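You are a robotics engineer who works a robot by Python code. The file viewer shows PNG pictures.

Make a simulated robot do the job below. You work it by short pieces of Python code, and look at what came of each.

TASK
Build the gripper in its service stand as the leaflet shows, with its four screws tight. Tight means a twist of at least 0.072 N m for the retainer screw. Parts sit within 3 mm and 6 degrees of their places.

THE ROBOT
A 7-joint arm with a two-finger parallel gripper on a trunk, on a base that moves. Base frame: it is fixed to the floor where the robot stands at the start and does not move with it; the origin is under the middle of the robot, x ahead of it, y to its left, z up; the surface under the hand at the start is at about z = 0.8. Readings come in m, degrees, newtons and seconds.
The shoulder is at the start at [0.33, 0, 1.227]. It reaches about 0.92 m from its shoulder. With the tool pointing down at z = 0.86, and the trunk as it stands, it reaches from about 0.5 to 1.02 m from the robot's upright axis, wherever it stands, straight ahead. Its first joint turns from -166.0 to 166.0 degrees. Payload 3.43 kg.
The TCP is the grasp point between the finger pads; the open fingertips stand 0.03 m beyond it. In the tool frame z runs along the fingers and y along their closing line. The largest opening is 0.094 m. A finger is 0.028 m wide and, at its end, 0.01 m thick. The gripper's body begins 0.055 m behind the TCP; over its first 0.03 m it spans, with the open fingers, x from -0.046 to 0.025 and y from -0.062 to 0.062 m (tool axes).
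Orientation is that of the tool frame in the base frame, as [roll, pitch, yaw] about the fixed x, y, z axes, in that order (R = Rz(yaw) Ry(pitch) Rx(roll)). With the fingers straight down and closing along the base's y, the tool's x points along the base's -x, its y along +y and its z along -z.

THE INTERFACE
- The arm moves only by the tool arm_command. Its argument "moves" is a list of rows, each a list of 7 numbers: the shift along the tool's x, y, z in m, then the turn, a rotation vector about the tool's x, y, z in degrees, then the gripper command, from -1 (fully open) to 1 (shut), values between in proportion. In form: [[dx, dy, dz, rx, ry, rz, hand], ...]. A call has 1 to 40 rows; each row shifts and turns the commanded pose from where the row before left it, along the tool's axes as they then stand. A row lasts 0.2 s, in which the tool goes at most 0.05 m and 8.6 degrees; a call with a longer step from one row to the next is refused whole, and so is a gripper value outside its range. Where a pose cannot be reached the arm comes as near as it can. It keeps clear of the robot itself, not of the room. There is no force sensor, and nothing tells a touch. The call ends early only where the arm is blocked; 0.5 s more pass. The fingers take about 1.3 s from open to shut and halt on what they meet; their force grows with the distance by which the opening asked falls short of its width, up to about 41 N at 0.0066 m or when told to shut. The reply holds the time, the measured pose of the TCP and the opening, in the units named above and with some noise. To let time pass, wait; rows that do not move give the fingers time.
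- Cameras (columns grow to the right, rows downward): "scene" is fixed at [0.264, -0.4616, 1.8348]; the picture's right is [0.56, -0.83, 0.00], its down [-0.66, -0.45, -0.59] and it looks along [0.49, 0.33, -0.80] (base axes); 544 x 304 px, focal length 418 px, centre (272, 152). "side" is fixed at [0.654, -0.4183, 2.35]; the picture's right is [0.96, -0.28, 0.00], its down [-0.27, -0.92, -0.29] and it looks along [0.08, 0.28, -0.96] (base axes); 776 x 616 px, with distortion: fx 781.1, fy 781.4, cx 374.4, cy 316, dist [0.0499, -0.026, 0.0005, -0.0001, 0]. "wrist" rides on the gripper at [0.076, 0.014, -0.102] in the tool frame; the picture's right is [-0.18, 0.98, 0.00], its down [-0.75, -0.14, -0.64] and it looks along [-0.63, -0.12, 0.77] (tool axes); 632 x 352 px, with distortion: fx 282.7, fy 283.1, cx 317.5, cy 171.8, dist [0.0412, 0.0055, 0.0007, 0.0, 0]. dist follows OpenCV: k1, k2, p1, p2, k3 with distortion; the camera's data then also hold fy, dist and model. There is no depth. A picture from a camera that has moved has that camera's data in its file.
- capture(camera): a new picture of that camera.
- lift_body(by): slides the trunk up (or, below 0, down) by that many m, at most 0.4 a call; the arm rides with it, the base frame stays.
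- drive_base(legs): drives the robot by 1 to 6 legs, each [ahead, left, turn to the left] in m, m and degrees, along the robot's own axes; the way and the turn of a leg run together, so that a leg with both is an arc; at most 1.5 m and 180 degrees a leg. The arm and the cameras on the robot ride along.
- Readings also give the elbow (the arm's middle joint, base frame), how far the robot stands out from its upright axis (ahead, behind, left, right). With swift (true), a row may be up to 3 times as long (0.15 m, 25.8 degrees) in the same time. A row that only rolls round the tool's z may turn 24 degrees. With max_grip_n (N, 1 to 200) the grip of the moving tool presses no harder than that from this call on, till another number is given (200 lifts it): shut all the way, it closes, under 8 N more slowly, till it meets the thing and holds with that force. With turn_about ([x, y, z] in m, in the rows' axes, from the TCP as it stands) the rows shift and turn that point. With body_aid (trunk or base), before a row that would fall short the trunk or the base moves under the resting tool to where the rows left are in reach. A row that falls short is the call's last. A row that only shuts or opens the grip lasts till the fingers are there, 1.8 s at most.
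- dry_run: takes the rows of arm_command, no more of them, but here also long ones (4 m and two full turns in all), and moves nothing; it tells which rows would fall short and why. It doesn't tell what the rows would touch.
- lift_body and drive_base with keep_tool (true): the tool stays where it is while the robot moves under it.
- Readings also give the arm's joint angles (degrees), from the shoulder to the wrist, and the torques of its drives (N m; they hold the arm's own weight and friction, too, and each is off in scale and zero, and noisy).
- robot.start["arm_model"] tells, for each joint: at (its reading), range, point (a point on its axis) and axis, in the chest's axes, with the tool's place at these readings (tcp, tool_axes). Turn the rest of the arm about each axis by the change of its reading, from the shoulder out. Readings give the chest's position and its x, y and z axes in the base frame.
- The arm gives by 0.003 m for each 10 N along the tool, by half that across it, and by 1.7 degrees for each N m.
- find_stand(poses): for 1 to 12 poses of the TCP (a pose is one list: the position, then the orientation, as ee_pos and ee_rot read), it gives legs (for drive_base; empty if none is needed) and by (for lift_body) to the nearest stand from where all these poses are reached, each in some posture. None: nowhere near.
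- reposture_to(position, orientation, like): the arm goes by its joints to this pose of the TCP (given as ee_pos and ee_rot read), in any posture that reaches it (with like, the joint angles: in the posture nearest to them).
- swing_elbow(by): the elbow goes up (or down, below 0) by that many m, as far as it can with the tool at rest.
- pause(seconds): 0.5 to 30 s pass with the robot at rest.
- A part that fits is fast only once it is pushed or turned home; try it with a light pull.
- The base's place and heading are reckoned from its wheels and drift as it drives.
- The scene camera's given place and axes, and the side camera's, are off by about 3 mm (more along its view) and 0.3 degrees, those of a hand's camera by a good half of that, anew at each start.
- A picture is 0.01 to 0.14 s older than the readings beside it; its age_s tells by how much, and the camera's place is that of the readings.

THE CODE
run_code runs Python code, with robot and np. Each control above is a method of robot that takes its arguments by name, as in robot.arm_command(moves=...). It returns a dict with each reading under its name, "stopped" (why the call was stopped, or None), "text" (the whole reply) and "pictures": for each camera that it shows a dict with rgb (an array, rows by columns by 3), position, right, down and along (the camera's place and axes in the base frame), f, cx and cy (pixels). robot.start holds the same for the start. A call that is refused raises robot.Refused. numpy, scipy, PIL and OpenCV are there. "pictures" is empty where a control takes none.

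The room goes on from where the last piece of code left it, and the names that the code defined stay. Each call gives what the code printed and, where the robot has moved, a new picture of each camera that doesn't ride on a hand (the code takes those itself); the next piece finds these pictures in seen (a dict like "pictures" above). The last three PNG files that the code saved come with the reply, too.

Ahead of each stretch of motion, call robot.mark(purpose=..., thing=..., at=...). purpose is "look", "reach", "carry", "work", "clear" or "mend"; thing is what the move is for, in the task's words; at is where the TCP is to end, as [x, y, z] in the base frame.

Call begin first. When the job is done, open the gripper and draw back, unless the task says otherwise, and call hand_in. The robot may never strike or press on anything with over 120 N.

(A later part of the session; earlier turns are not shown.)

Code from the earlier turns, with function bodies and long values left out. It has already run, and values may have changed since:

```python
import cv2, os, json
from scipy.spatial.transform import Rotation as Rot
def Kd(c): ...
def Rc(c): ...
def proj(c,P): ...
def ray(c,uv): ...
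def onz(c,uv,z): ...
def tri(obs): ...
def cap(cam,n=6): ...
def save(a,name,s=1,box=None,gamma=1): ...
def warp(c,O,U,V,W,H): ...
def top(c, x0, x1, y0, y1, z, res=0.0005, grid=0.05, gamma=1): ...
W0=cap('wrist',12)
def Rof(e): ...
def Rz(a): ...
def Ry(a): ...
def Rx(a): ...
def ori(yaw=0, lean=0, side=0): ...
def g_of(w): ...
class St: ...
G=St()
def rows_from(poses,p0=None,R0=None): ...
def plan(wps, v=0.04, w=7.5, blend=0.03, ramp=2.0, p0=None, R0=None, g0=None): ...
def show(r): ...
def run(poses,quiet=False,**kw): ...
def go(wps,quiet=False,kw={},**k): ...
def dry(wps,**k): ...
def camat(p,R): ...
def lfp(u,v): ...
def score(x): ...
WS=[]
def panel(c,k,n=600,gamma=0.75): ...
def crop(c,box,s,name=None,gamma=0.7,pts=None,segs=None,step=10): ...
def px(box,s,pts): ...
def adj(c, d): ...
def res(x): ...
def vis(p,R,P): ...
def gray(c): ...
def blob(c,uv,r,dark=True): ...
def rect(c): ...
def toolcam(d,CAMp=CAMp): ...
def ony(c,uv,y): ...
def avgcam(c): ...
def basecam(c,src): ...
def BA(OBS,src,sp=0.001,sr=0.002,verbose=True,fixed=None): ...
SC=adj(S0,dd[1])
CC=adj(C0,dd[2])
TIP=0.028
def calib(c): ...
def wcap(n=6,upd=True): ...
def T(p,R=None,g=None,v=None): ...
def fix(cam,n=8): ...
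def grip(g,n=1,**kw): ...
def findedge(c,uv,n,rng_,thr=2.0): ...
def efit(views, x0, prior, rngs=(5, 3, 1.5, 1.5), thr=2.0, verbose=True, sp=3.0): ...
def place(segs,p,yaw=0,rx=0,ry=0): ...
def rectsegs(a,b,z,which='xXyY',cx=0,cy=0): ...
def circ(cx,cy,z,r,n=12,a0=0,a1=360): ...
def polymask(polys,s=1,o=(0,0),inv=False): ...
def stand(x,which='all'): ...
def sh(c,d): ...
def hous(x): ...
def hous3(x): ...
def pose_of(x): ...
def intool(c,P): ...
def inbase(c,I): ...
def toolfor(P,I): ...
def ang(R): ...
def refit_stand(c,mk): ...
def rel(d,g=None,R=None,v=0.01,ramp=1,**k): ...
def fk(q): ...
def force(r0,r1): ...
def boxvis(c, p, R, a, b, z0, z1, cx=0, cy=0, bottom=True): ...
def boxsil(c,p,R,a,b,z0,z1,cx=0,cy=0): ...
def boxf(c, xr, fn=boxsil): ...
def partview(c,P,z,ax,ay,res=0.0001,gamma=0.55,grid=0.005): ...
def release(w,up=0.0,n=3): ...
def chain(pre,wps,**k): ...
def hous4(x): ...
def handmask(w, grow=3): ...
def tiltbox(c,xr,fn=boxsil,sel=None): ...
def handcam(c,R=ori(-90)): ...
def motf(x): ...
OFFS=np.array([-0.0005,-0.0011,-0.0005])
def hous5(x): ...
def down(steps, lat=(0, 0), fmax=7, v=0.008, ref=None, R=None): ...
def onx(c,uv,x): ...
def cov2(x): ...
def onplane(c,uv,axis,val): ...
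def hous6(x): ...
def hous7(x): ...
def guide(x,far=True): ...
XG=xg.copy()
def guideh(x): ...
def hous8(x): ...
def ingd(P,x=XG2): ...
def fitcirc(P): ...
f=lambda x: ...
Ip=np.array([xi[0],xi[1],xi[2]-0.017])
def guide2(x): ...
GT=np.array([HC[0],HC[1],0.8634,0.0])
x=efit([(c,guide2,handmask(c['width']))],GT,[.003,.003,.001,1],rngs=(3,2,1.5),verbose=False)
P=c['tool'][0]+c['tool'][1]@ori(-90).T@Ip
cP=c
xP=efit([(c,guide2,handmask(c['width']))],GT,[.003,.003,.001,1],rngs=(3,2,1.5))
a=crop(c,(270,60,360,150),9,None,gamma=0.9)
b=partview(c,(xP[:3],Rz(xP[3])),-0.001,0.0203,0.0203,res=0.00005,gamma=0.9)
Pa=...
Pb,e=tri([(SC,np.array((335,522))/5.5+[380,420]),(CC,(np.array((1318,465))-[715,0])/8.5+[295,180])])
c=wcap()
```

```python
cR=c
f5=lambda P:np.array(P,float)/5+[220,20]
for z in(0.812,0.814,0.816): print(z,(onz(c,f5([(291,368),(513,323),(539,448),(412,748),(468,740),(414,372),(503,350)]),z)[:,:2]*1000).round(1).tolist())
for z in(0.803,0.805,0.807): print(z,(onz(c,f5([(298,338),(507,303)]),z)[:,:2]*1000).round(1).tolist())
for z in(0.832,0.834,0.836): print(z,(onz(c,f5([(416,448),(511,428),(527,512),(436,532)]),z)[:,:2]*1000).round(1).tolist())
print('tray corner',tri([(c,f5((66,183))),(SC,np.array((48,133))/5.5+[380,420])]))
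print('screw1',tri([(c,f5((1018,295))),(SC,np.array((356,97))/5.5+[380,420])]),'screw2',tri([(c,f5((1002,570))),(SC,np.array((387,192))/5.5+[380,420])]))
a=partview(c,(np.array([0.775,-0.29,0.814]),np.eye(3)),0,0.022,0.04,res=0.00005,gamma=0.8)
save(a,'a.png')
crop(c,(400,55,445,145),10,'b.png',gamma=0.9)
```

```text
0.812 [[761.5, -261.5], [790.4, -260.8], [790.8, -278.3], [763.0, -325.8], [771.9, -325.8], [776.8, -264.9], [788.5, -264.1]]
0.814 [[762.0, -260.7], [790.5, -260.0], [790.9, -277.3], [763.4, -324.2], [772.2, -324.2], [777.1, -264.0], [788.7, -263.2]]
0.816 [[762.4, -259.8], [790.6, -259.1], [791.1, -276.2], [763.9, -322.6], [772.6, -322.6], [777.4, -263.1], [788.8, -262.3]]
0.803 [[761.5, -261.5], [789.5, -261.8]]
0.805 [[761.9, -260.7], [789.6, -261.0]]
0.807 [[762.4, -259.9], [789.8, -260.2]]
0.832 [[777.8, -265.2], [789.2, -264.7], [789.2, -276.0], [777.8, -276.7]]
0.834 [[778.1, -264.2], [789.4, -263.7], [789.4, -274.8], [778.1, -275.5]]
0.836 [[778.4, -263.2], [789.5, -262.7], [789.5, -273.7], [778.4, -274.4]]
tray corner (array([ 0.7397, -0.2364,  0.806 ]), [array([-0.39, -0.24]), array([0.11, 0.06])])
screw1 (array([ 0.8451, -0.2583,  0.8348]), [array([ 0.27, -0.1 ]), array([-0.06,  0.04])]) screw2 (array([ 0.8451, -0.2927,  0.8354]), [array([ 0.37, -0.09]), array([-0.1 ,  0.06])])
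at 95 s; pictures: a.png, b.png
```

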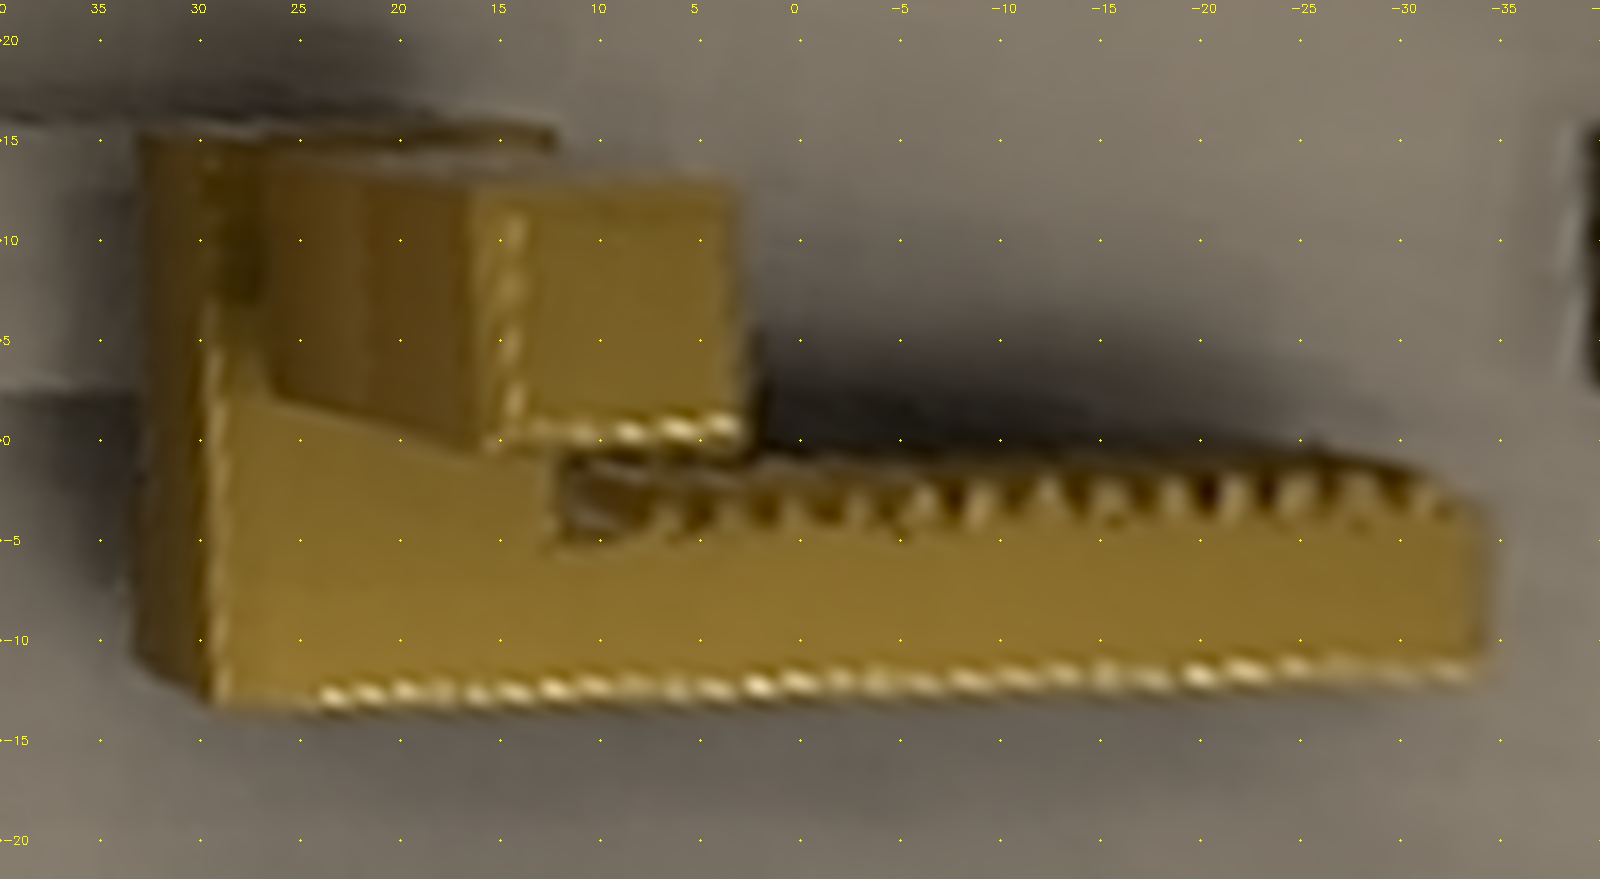

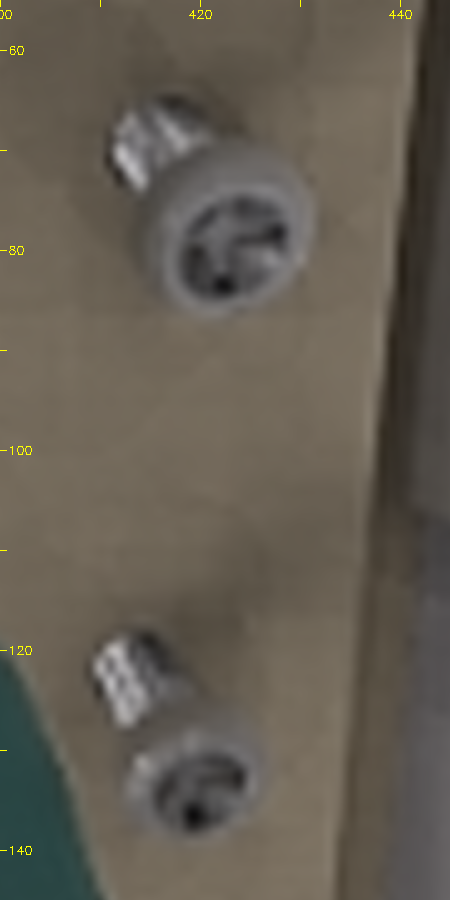

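```python
def rack(x,sgn=1,sel='all'):
    # origin: post axis at the bar's top; sgn=1: left rack
    S=[[(-.0212,.0088,0),(-.0212,-.0547,0)],[(-.0212,-.0547,0),(-.013,-.0547,0)],[(-.0212,.0088,0),(-.008,.0088,0)],[(-.0212,-.0083,0),(-.0212,-.02,0)]]
    return place(np.array(S)*[sgn,sgn,1],x[:3],*x[3:6])
xr=efit([(c,rack,None)],[0.7833,-0.2695,0.815,1.5,0,0],[.002,.002,.0005,1,.1,.1],rngs=(2,1.5))
pg=np.array([0.7833,-0.2695,0.820+TIP])
go([T(pg,ori(-90+xr[3]),g_of(0.026))],v=0.012,quiet=True)
grip(1)
c=wcap(); cg=c
p0=G.p.copy(); G.off=OFFS+[0,0.0002,0];G.Roff=Rot.from_rotvec([0.25,0,0.15],degrees=True).as_matrix()
GT=np.array([0.7432,-0.0775,0.8634,-0.25])
def gpt(x,y,z): return GT[:3]+Rz(GT[3])@np.array([x,y,z])
p=gpt(-0.0002,0.0388,0.0095+0.006+0.033)
robot.mark(purpose='carry',thing='left rack',at=list(gpt(0,0.0407,0.033)))
go([(p0+[0,0.002,0.045],None,1,0.025),T([0.755,-0.15,0.945],ori(-90),1),T(p+[0,-0.006,0.028],ori(-90+GT[3]),1,0.03),T(p,None,1,0.012)])
c=wcap()
a=crop(cg,(220,20,420,220),4.5,None,step=20,gamma=0.8);b=crop(c,(220,20,420,220),4.5,None,step=20,gamma=0.8);save(np.hstack([a,b]),'a.png')
```

```text
fit [ 0.7832 -0.2684  0.8152  1.4145 -0.0188  0.0022] 
  sd [0.0001 0.0002 0.0004 0.2035 0.0973 0.0999] n [40] med [0.08]
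t 97.2 pos [ 0.7821 -0.2701  0.8468] err mm [-1.3  0.9 -1.3] rot err [-0.21 -0.03 -0.12] w 0.0111 stop None
   q [-12.9, 64.2, 84.1, 78.3, -63.5, -90.2, 24.5] tq [1.55, 15.68, -8.41, 5.14, -0.85, -0.21, 0.07]
pic 38 tool [ 0.7823 -0.27    0.8477] cmd-true mm [ 1.1 -1.   0.4] deg [0.25 0.07 0.18] ori [  0.16  -0.07 -88.57]
t 100.4 pos [ 0.7425 -0.0389  0.9096] err mm [-0.2  0.7 -1.8] rot err [0.05 0.1  0.1 ] w 0.0111 stop None
   q [-51.0, 67.5, 88.8, 107.1, -68.6, -97.8, 35.5] tq [1.53, 13.4, -8.49, 4.35, -0.84, -0.23, 0.1]
pic 39 tool [ 0.7424 -0.0387  0.9101] cmd-true mm [ 0.3 -0.9  1.3] deg [-0.06  0.03 -0.13] ori [  0.27   0.22 -89.97]
at 100 s; pictures: scene, side, a.png
```

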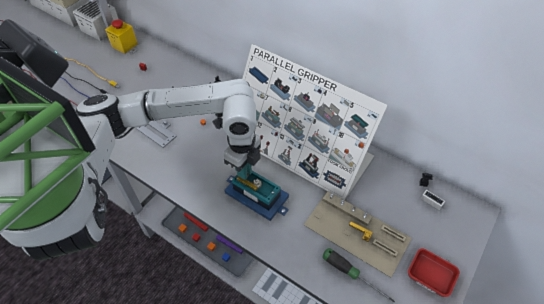

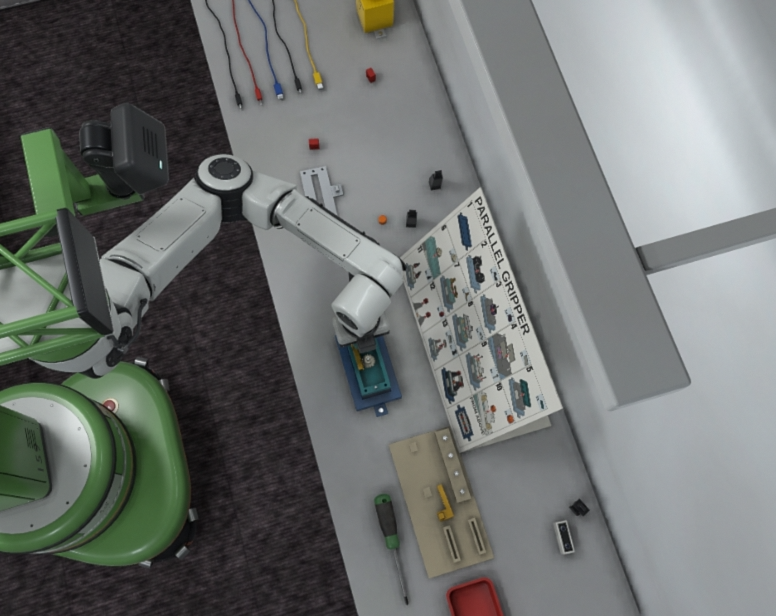

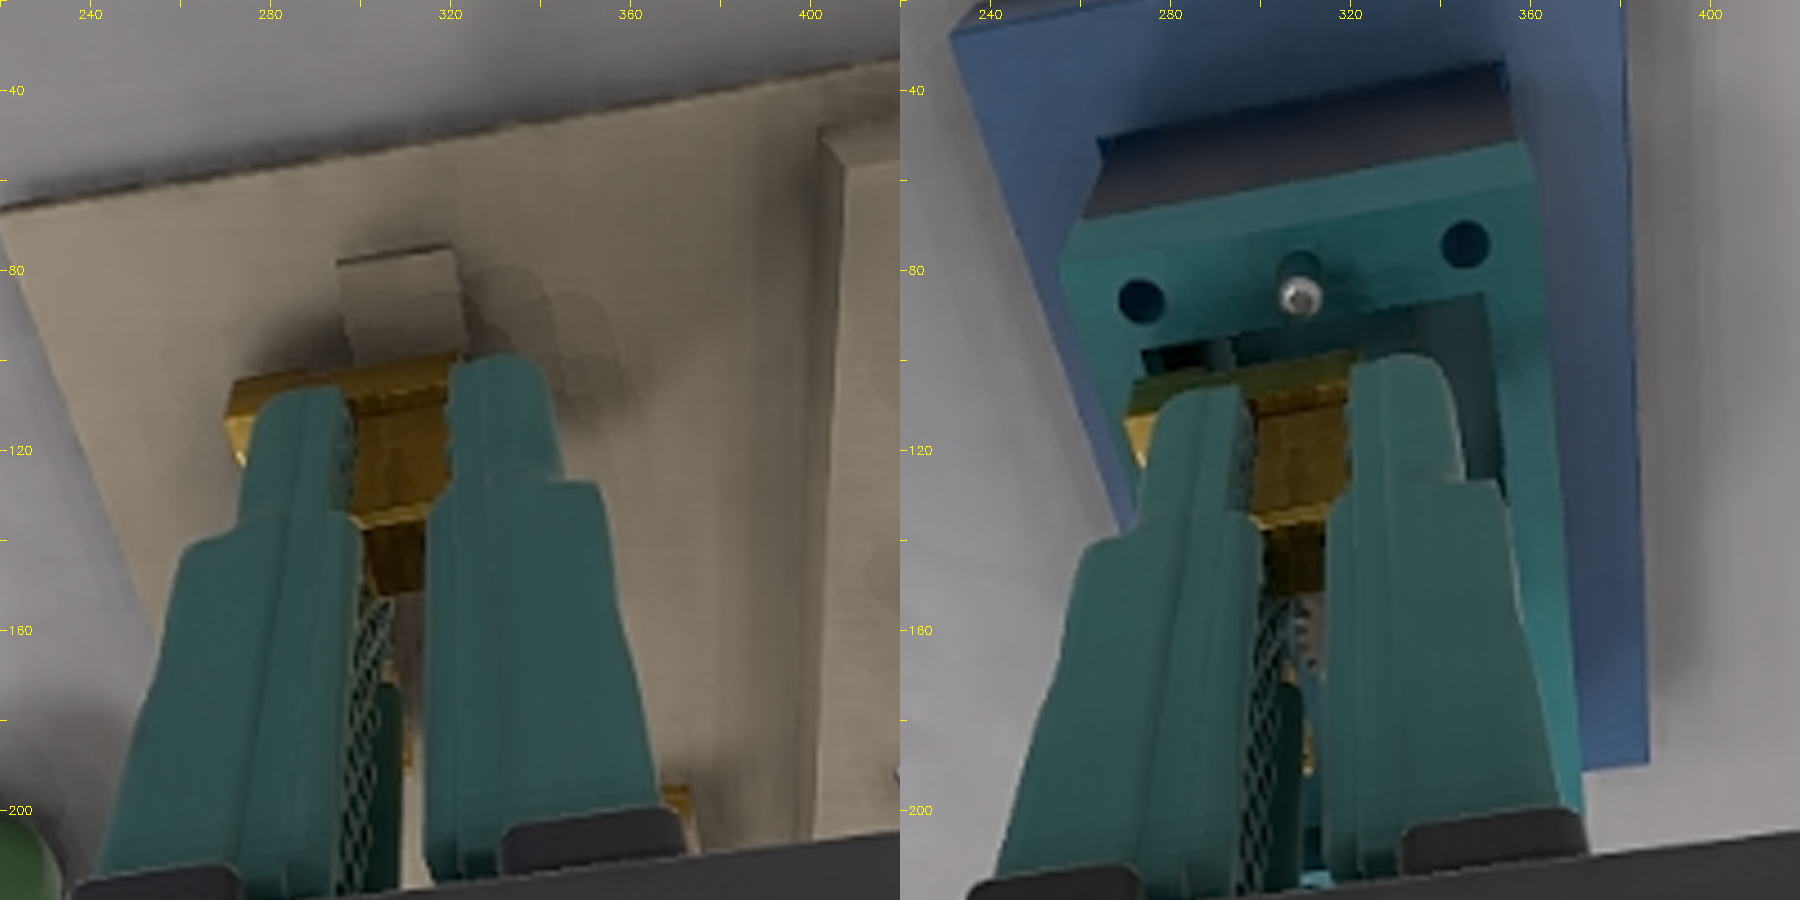

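```python
def guide3(x):
    a,b,h,r,r0,zf,ia,ib=XG[6:14]
    S=rectsegs(a,b,0,'xXY')+rectsegs(ia,ib,0,'YX')
    for sx in(-1,1): S+=circ(sx*0.02,0.056,0,r,8)
    return place(S,x[:3],x[3])
x=efit([(c,guide3,handmask(c['width'])*polymask([[(265,100),(325,92),(325,130),(265,130)]],inv=True))],GT,[.003,.003,.001,.5],rngs=(3,2,1.5))
zb=c['tool'][0][2]-0.0327
print('tool',ingd(c['tool'][0],x)*1000)
print('corner (-21.2,8.8)',ingd(onz(c,[[270,112.7]],zb)[0],x)*1000,'end tip',ingd(onz(c,[[312,191.5]],zb)[0],x)*1000)
print('post top near/far',ingd(onz(c,[[306,135.5],[310,152]],zb+0.0205),x)*1000)
crop(c,(262,90,332,200),8,'a.png',gamma=0.6,segs=guide3(x))
```

```text
fit [ 0.7431 -0.0766  0.8632 -0.2513] 
  sd [0.0001 0.0001 0.0003 0.1204] n [100] med [0.22]
tool [-0.9249 37.8768 46.8153]
corner (-21.2,8.8) [-22.4255  48.0244  14.1153] end tip [-11.3152 -12.8624  14.1153]
post top near/far [[-3.0831 43.2904 34.6153]
 [-3.0749 33.3813 34.6153]]
at 100 s; pictures: a.png
```

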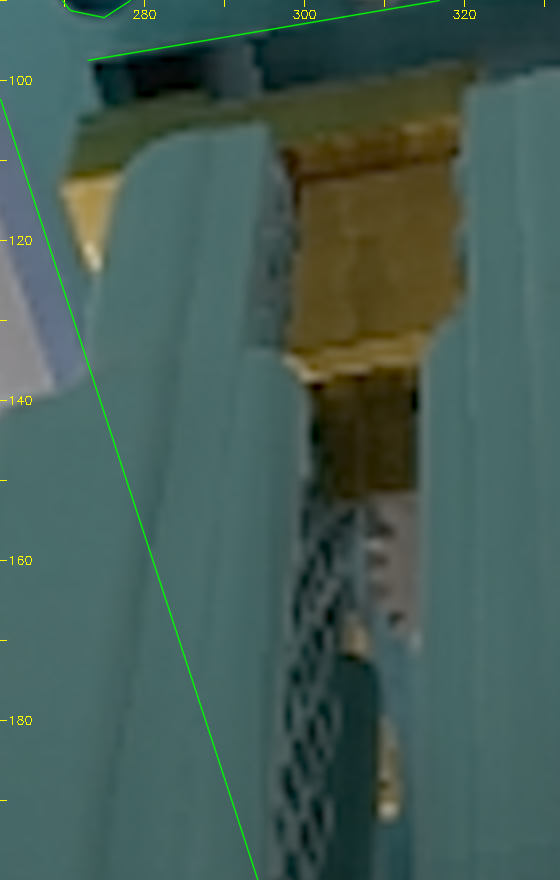

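```python
r0=G.last
F=down([0.008,0.0075],lat=(0.001,-0.0003),fmax=3.5,v=0.005)
c=wcap()
mk=handmask(c['width'])*polymask([[(265,100),(325,92),(325,130),(265,130)]],inv=True)
x=efit([(c,guide3,mk)],GT,[.003,.003,.001,.5],rngs=(3,2,1.5))
zb=c['tool'][0][2]-0.0327
print('tool',ingd(c['tool'][0],x)*1000,'corner',ingd(onz(c,[[270,112.7]],zb)[0],x)*1000)
crop(c,(242,60,382,200),6,'a.png',gamma=0.6)
```

```text
down 8.0 mm  F [-0.1 -0.3  0.7] lag mm [-0.5 -1.   1.4] w 0.0111 None
down 15.5 mm  F [ 0.3 -1.3  7.1] lag mm [-0.9 -0.7  4.3] w 0.0111 None
pic 40 tool [ 0.7431 -0.0386  0.8988] cmd-true mm [ 0.5 -1.3 -2.9] deg [ 0.22  0.06 -0.14] ori [  0.07  -0.02 -89.96]
fit [ 0.7422 -0.0764  0.8637 -0.4087] 
  sd [0.0001 0.0001 0.0002 0.1228] n [77] med [0.19]
tool [ 0.6201 37.7842 35.13  ] corner [-20.8763  47.7407   2.43  ]
at 102 s; pictures: scene, side, a.png
```

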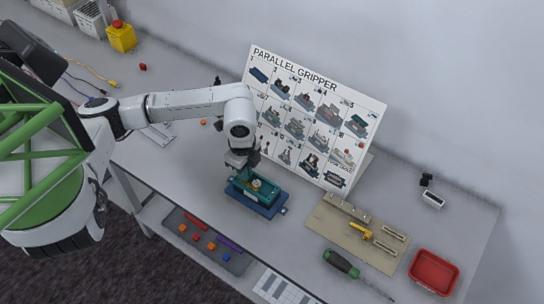

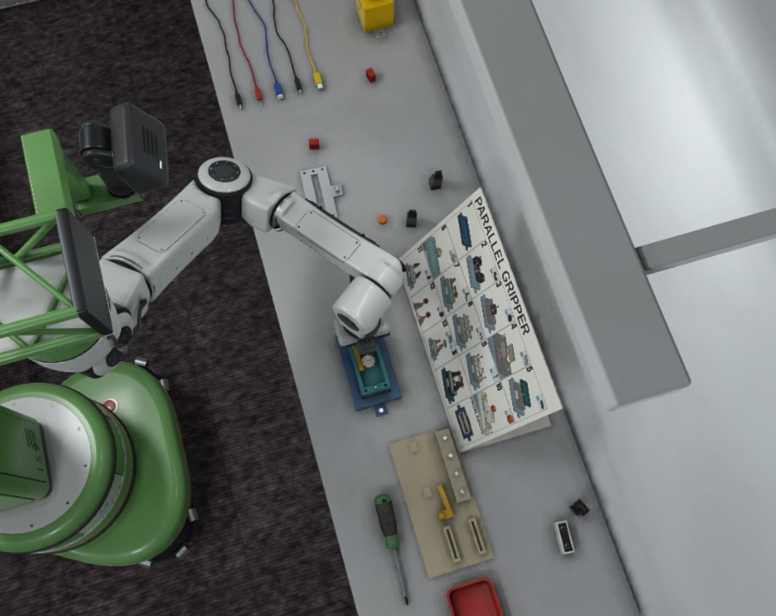

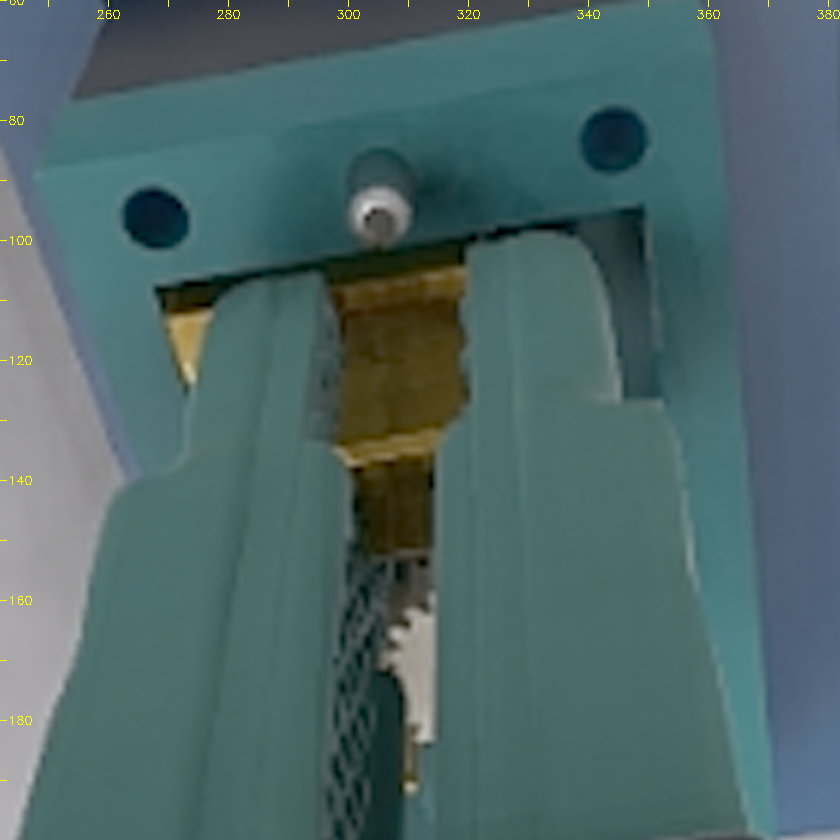

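```python
x40=x.copy()
def vview(c,P,axis,val,a0,a1,z0,z1,res=0.00005,gamma=0.6):
    # view of a vertical plane of a part: axis 1 -> plane y=val (columns x), axis 0 -> plane x=val (columns y)
    p,R=P; e=np.eye(3); u=e[1-axis]; O=val*e[axis]+a0*u+z1*e[2]
    W=int((a1-a0)/res);H=int((z1-z0)/res)
    im=warp(c,p+R@O,R@u*res,-R[:,2]*res,W,H); im=(255*(im/255)**gamma).astype(np.uint8).copy()
    for z in np.arange(np.ceil(z0/0.002),np.floor(z1/0.002)+1)*0.002:
        r=int(round((z1-z)/res)); cv2.putText(im,'%d'%round(z*1000),(2,r+4),0,0.4,(255,255,0),1)
        for a in np.arange(np.ceil(a0/0.005),np.floor(a1/0.005)+1)*0.005: cv2.circle(im,(int(round((a-a0)/res)),r),1,(255,255,0),-1)
    for a in np.arange(np.ceil(a0/0.005),np.floor(a1/0.005)+1)*0.005: cv2.putText(im,'%d'%round(a*1000),(int(round((a-a0)/res))-10,12),0,0.4,(255,255,0),1)
    return im
a=vview(cP,(xP[:3],Rz(xP[3])),1,-0.05,-0.025,0.025,-0.016,0.004)
h=handcam(WS[39]); q=onz(h,[[270,112.7]],-0.0337)[0]; print(q)
b=vview(h,(np.array([0,0,-0.0337]),np.eye(3)),1,q[1],-0.025,0.025,-0.016,0.004)
h=handcam(WS[38]); d=vview(h,(np.array([0,0,-0.0337]),np.eye(3)),1,q[1],-0.025,0.025,-0.016,0.004)
save(np.vstack([a,b,d]),'a.png')
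```

```text
[-0.0217  0.0096 -0.0337]
at 102 s; pictures: a.png
```

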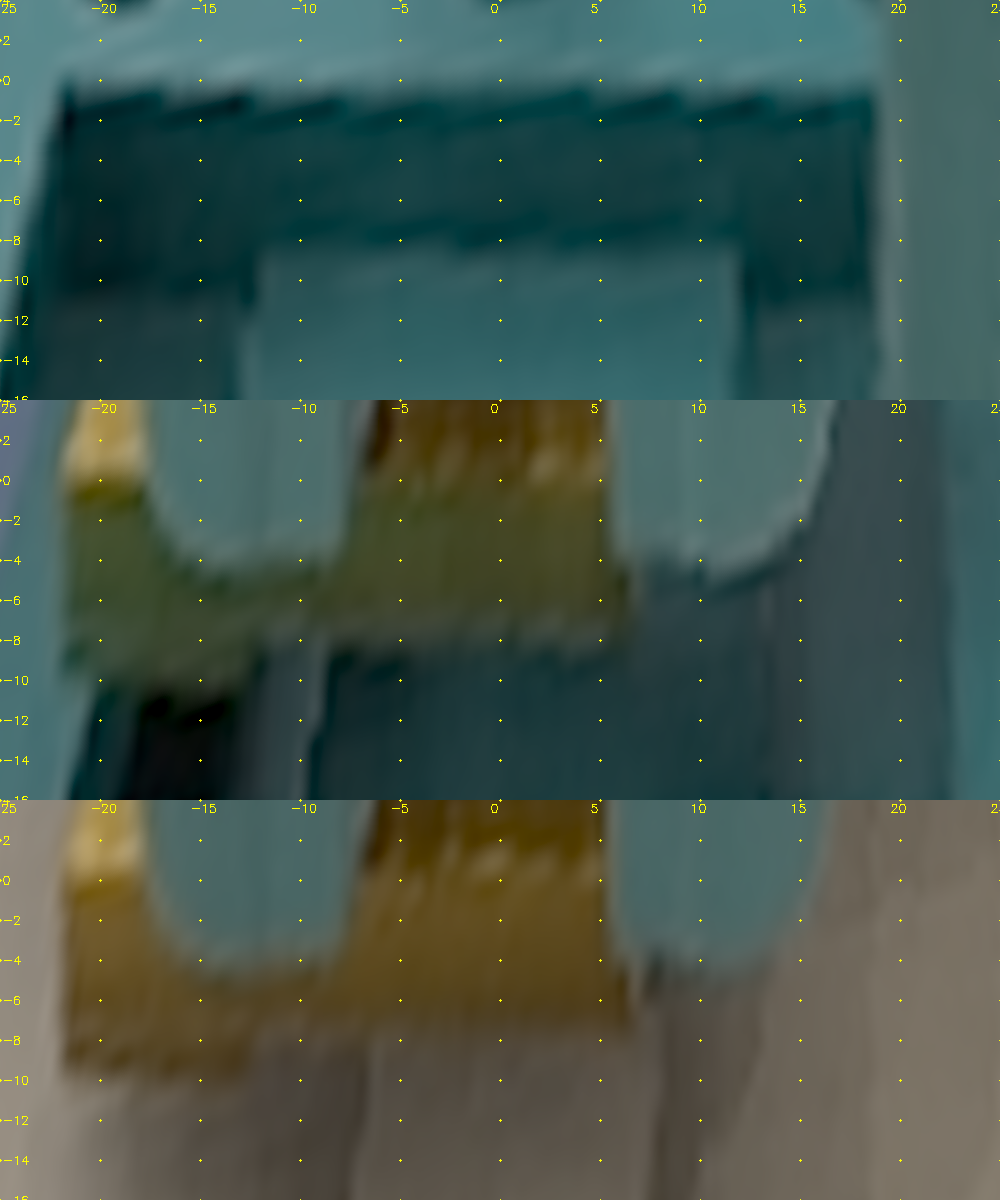

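```python
q=G.p.copy()
go([(q+[0,0,0.003],None,1,0.003),(q+[-0.0006,0,0.003],None,1,0.001),(q+[-0.0006,0,-0.001],None,1,0.003)],ramp=1,quiet=True); print(force(r0,G.last))
c=wcap()
x=efit([(c,guide3,mk)],GT,[.003,.003,.001,.5],rngs=(3,2,1.5))
zb=c['tool'][0][2]-0.0337
print('tool',ingd(c['tool'][0],x)*1000,'corner',ingd(onz(c,[[270,112.7]],zb)[0],x)*1000)
crop(c,(242,60,382,200),6,'a.png',gamma=0.6)
```

```text
[0.3 0.4 3.1]
pic 41 tool [ 0.7426 -0.0388  0.8956] cmd-true mm [ 0.4 -1.1 -0.7] deg [-0.03  0.06 -0.12] ori [  0.27   0.18 -89.98]
fit [ 0.7423 -0.076   0.8651  0.1678] 
  sd [0.0001 0.0001 0.0002 0.1085] n [77] med [0.11]
tool [ 0.3925 37.1898 30.5   ] corner [-21.2911  47.0012  -3.2   ]
at 103 s; pictures: scene, side, a.png
```

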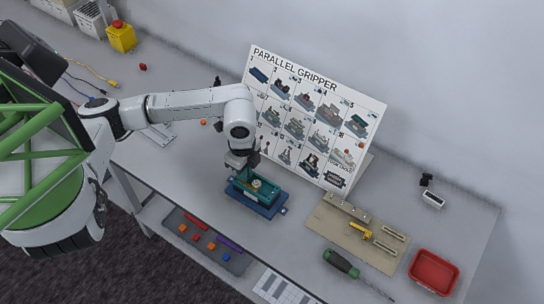

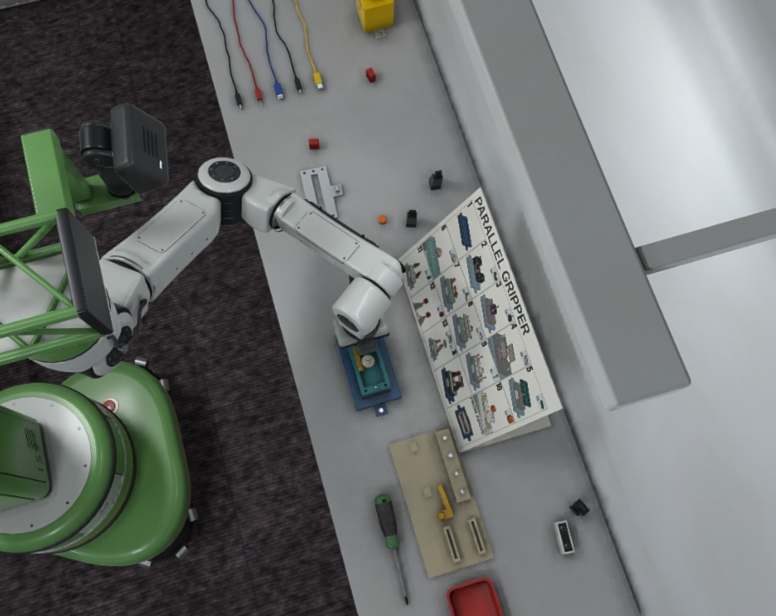

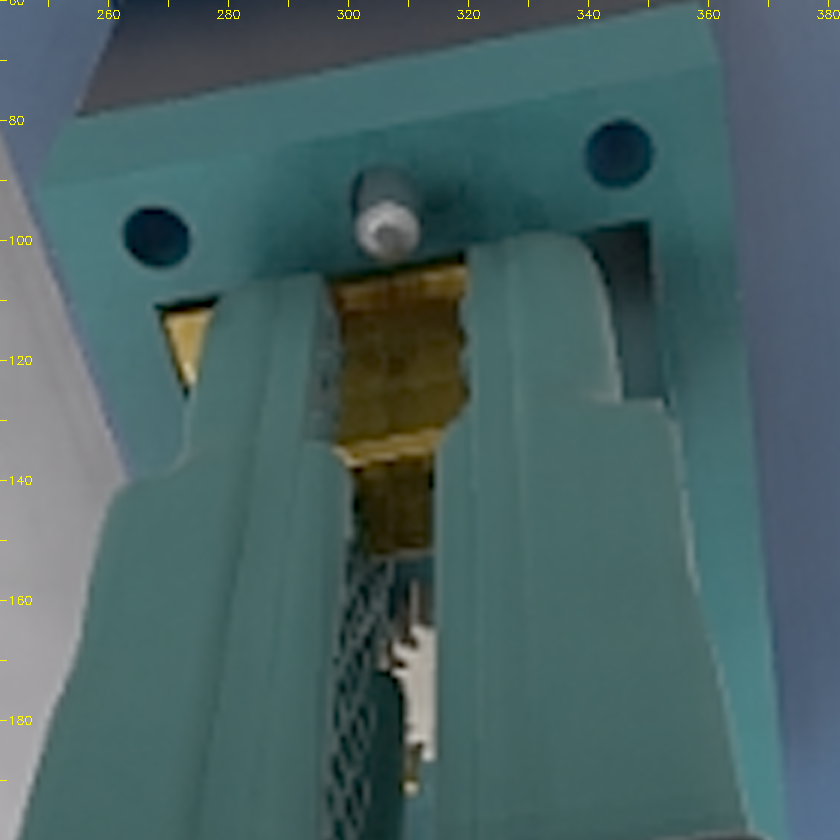

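```python
q=G.p+[0,0.0019,0.0008]
go([(q,None,1,0.002)],ramp=1,quiet=True); print(force(r0,G.last)); pRA=G.p.copy();RRA=G.R.copy()
robot.mark(purpose='clear',thing='left rack',at=[0.743,-0.06,0.935])
run(chain(release(0.024,0,3),[(G.p+[0,0,0.022],None,g_of(0.028),0.015),(G.p+[0,-0.02,0.04],None,g_of(0.07),0.015)]),quiet=True)
c=wcap(upd=False)
x=efit([(c,guide2,handmask(c['width']))],GT,[.003,.003,.001,1],rngs=(3,2,1.5))
save(partview(c,(x[:3],Rz(x[3])),-0.0005,0.031,0.064,res=0.00008,gamma=0.8),'a.png')
```

```text
[-0.2 -1.3  2.1]
pic 42 tool [ 0.7435 -0.0566  0.9359] cmd-true mm [-0.4 -1.4 -0.2] deg [ 0.03 -0.01 -0.18] ori [  0.16   0.18 -89.92]
fit [ 0.7427 -0.077   0.8631  0.1845] 
  sd [0.     0.     0.0001 0.0332] n [306] med [0.12]
at 107 s; pictures: scene, side, a.png
```

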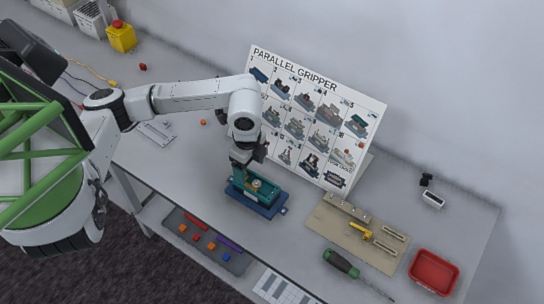

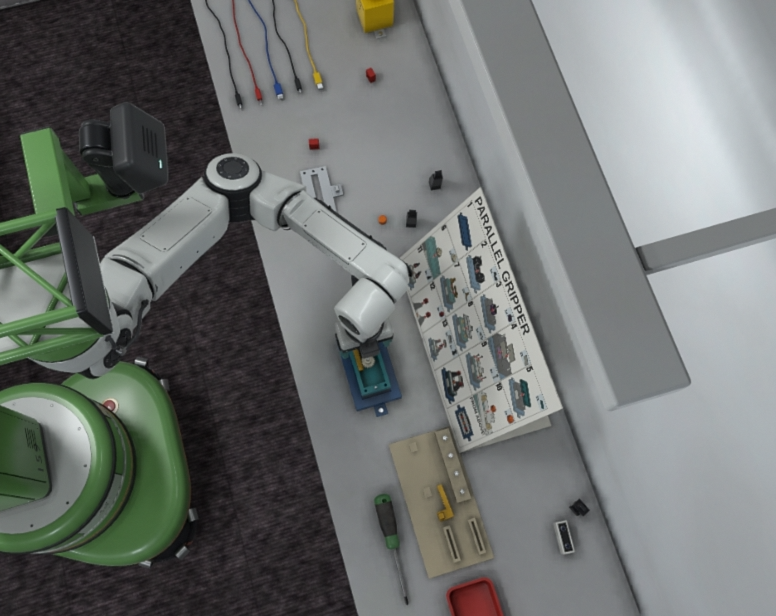

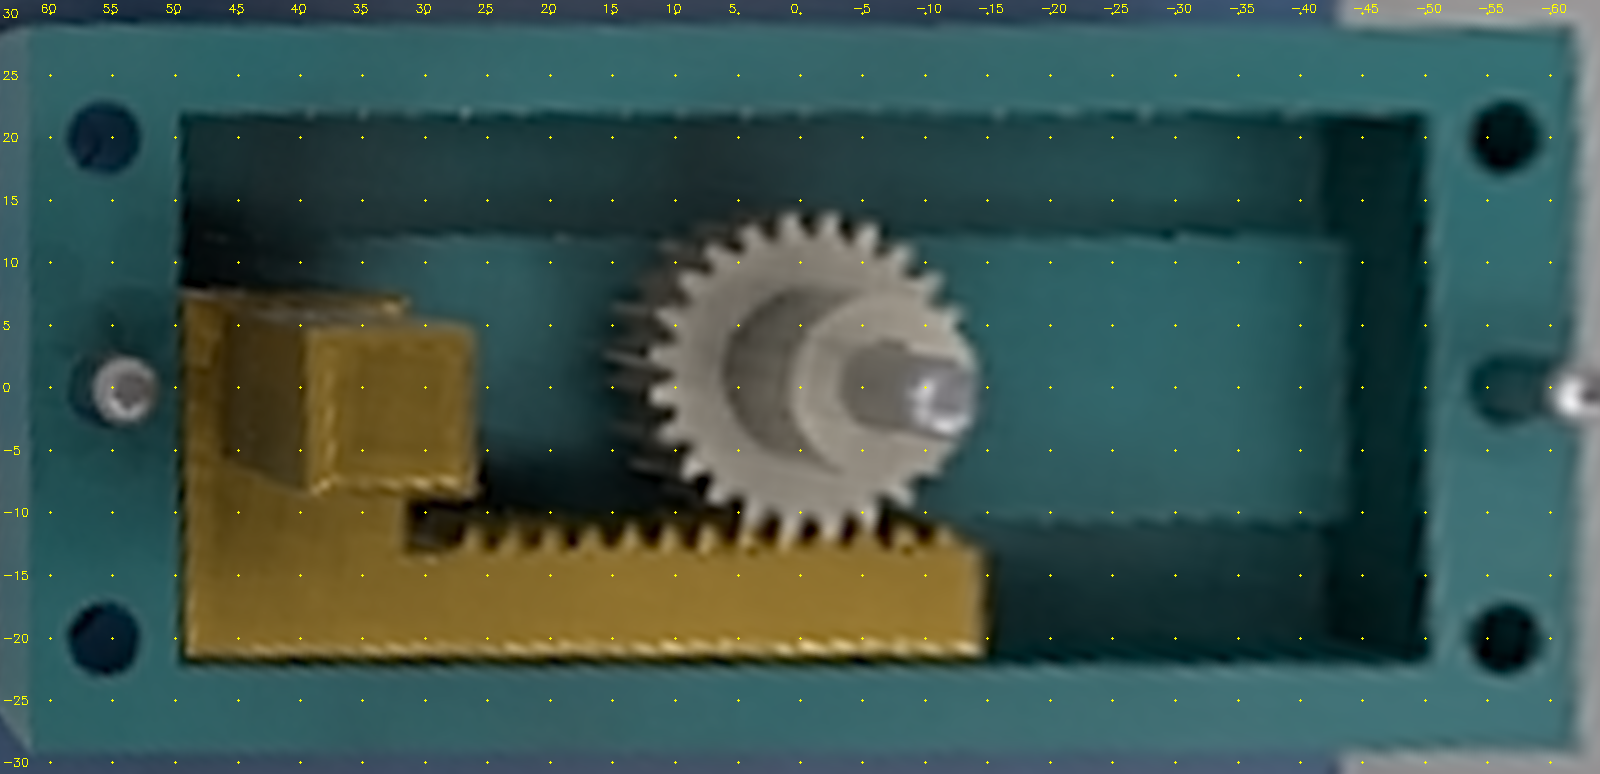

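```python
G.off=np.array([0.0003,-0.001,-0.0003]);G.Roff=Rot.from_rotvec([0.2,-0.05,0.1],degrees=True).as_matrix()
robot.mark(purpose='reach',thing='right rack',at=[Pb[0],Pb[1],0.846])
go([T([Pb[0]-0.005,Pb[1]+0.04,0.925],ori(-90),g_of(0.06)),T([Pb[0],Pb[1]+0.005,0.885],ori(-90),g_of(0.06),0.025)])
c=wcap()
crop(c,(220,0,480,200),5,'a.png',step=20,gamma=0.9)
```

```text
t 109.8 pos [ 0.792  -0.3882  0.8853] err mm [-2.3  0.3  0.6] rot err [-0.1   0.25  0.1 ] w 0.0604 stop None
   q [7.2, 70.2, 78.0, 58.4, -67.0, -89.5, 26.2] tq [0.49, 17.6, -7.03, 5.11, -0.83, -0.18, 0.04]
pic 43 tool [ 0.7929 -0.3869  0.8857] cmd-true mm [ 1.4 -1.6 -1. ] deg [ 0.13 -0.17 -0.11] ori [ -0.03   0.15 -89.79]
at 110 s; pictures: scene, side, a.png
```

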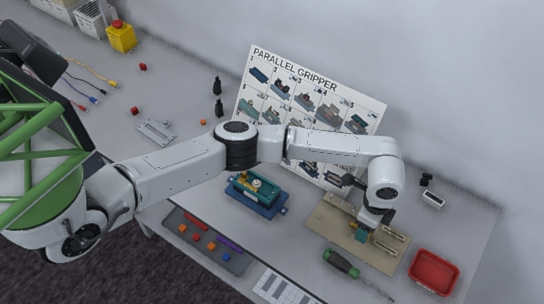

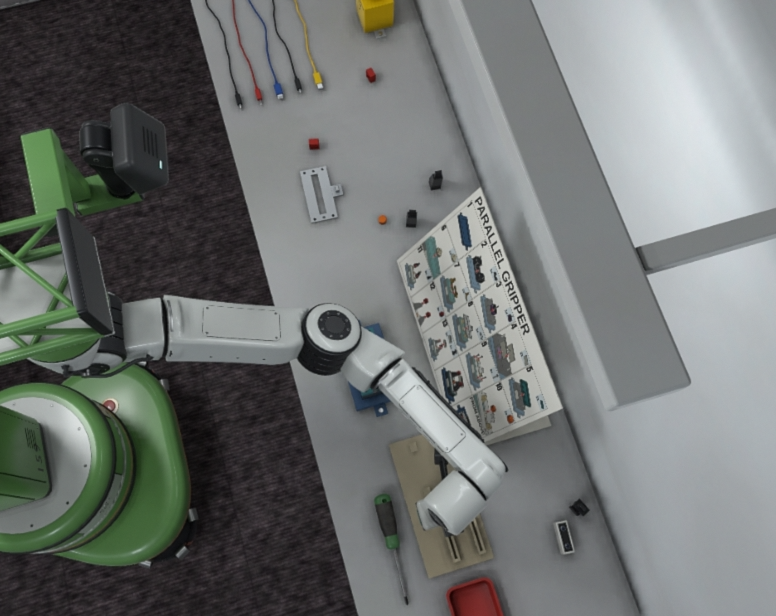

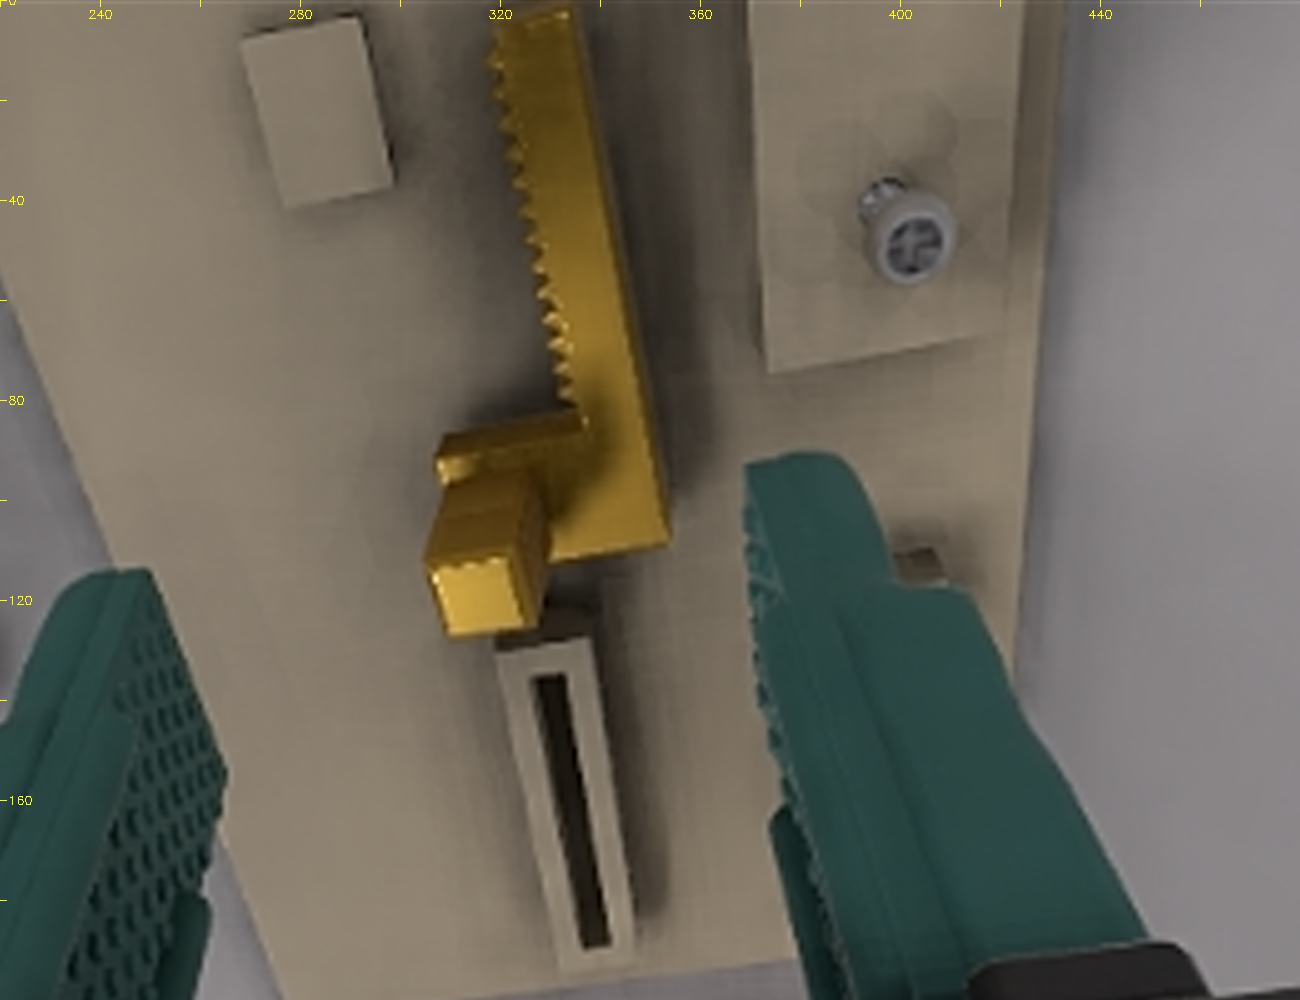

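```python
def rack2(x,post=True):
    S=[[(.0212,-.0088,0),(.0212,.05,0)],[(.0212,-.0088,0),(.009,-.0088,0)],[(-.007,.0083,-.0077),(.011,.0083,-.0077)]]
    if post: S+=rectsegs(.0055,.0055,.0205,'yx')+[[(-.006,.006,.002),(-.006,.006,.018)]]
    return place(S,x[:3],*x[3:6])
o=onz(c,[[220+478/5,600/5]],0.834)[0]; o2=onz(c,[[220+667/5,543/5],[220+570/5,12/5]],0.816); print(o,o2)
u=o2[1]-o2[0]; y0=np.degrees(np.arctan2(-u[0],u[1]))
xr=efit([(c,rack2,None)],[o[0]+0.002,o[1],0.814,y0,0,-6],[.002,.002,.0005,1,.1,2],rngs=(3,2,1.5),sp=2)
crop(c,(280,0,380,140),6,'b.png',step=20,gamma=0.9,segs=rack2(xr))
print(y0)
```

```text
[ 0.7924 -0.396   0.834 ] [[ 0.817  -0.402   0.816 ]
 [ 0.8127 -0.3392  0.816 ]]
fit [ 0.7952 -0.3943  0.8142  4.1879  0.0441 -5.4624] 
  sd [0.0001 0.0002 0.0004 0.1186 0.0983 0.4461] n [93] med [0.09]
3.896188100987542
at 110 s; pictures: b.png
```

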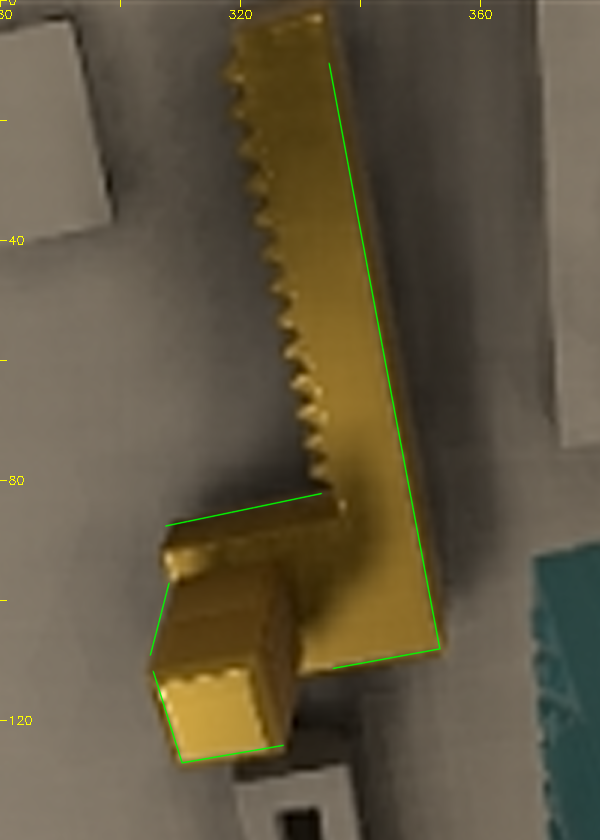

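```python
Pr=pose_of(xr); pg=Pr[0]+Pr[1]@[0,0,0.033]; Rg=Pr[1]@ori(-90)
go([T(pg+Pr[1]@[0,0,0.018],Rg,g_of(0.032)),T(pg,Rg,g_of(0.026))],v=0.012,quiet=True)
grip(1)
c=wcap(); cg=c
p0=G.p.copy(); G.off=OFFS+[0.0005,0.0002,0];G.Roff=Rot.from_rotvec([0.15,0,0.0],degrees=True).as_matrix()
GT=np.array([0.7430,-0.0775,0.8634,0.0])
p=gpt(0.0,-0.0407,0.0095+0.006+0.033)
robot.mark(purpose='carry',thing='right rack',at=list(gpt(0,-0.0407,0.033)))
go([(p0+[0,0.002,0.045],None,1,0.025),T([0.752,-0.2,0.945],ori(-90),1),T(p+[0.003,-0.004,0.028],ori(-90+GT[3]),1,0.03),T(p,None,1,0.012)])
c=wcap()
crop(c,(220,0,420,200),5,'a.png',step=20,gamma=0.8)
```

```text
t 112.2 pos [ 0.7935 -0.3968  0.8455] err mm [ 0.  -0.7 -0.6] rot err [0.04 0.04 0.22] w 0.011 stop None
   q [8.6, 67.6, 79.9, 58.3, -60.5, -84.6, 19.7] tq [0.89, 17.8, -6.57, 4.54, -0.69, -0.13, 0.09]
pic 44 tool [ 0.7941 -0.3967  0.846 ] cmd-true mm [-0.7  0.6  0.1] deg [ 0.05  0.09 -0.15] ori [  4.69  -4.2  -85.7 ]
t 115.4 pos [ 0.7426 -0.1193  0.9123] err mm [-0.4 -0.2  0.9] rot err [-0.25  0.1  -0.1 ] w 0.011 stop None
   q [-38.9, 67.3, 87.5, 103.9, -68.4, -97.6, 27.1] tq [1.29, 13.45, -8.79, 4.28, -0.83, -0.29, 0.02]
pic 45 tool [ 0.7431 -0.1192  0.9123] cmd-true mm [-0.1  0.1 -0.9] deg [0.25 0.04 0.16] ori [ -0.05  -0.1  -90.16]
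at 115 s; pictures: scene, side, a.png
```

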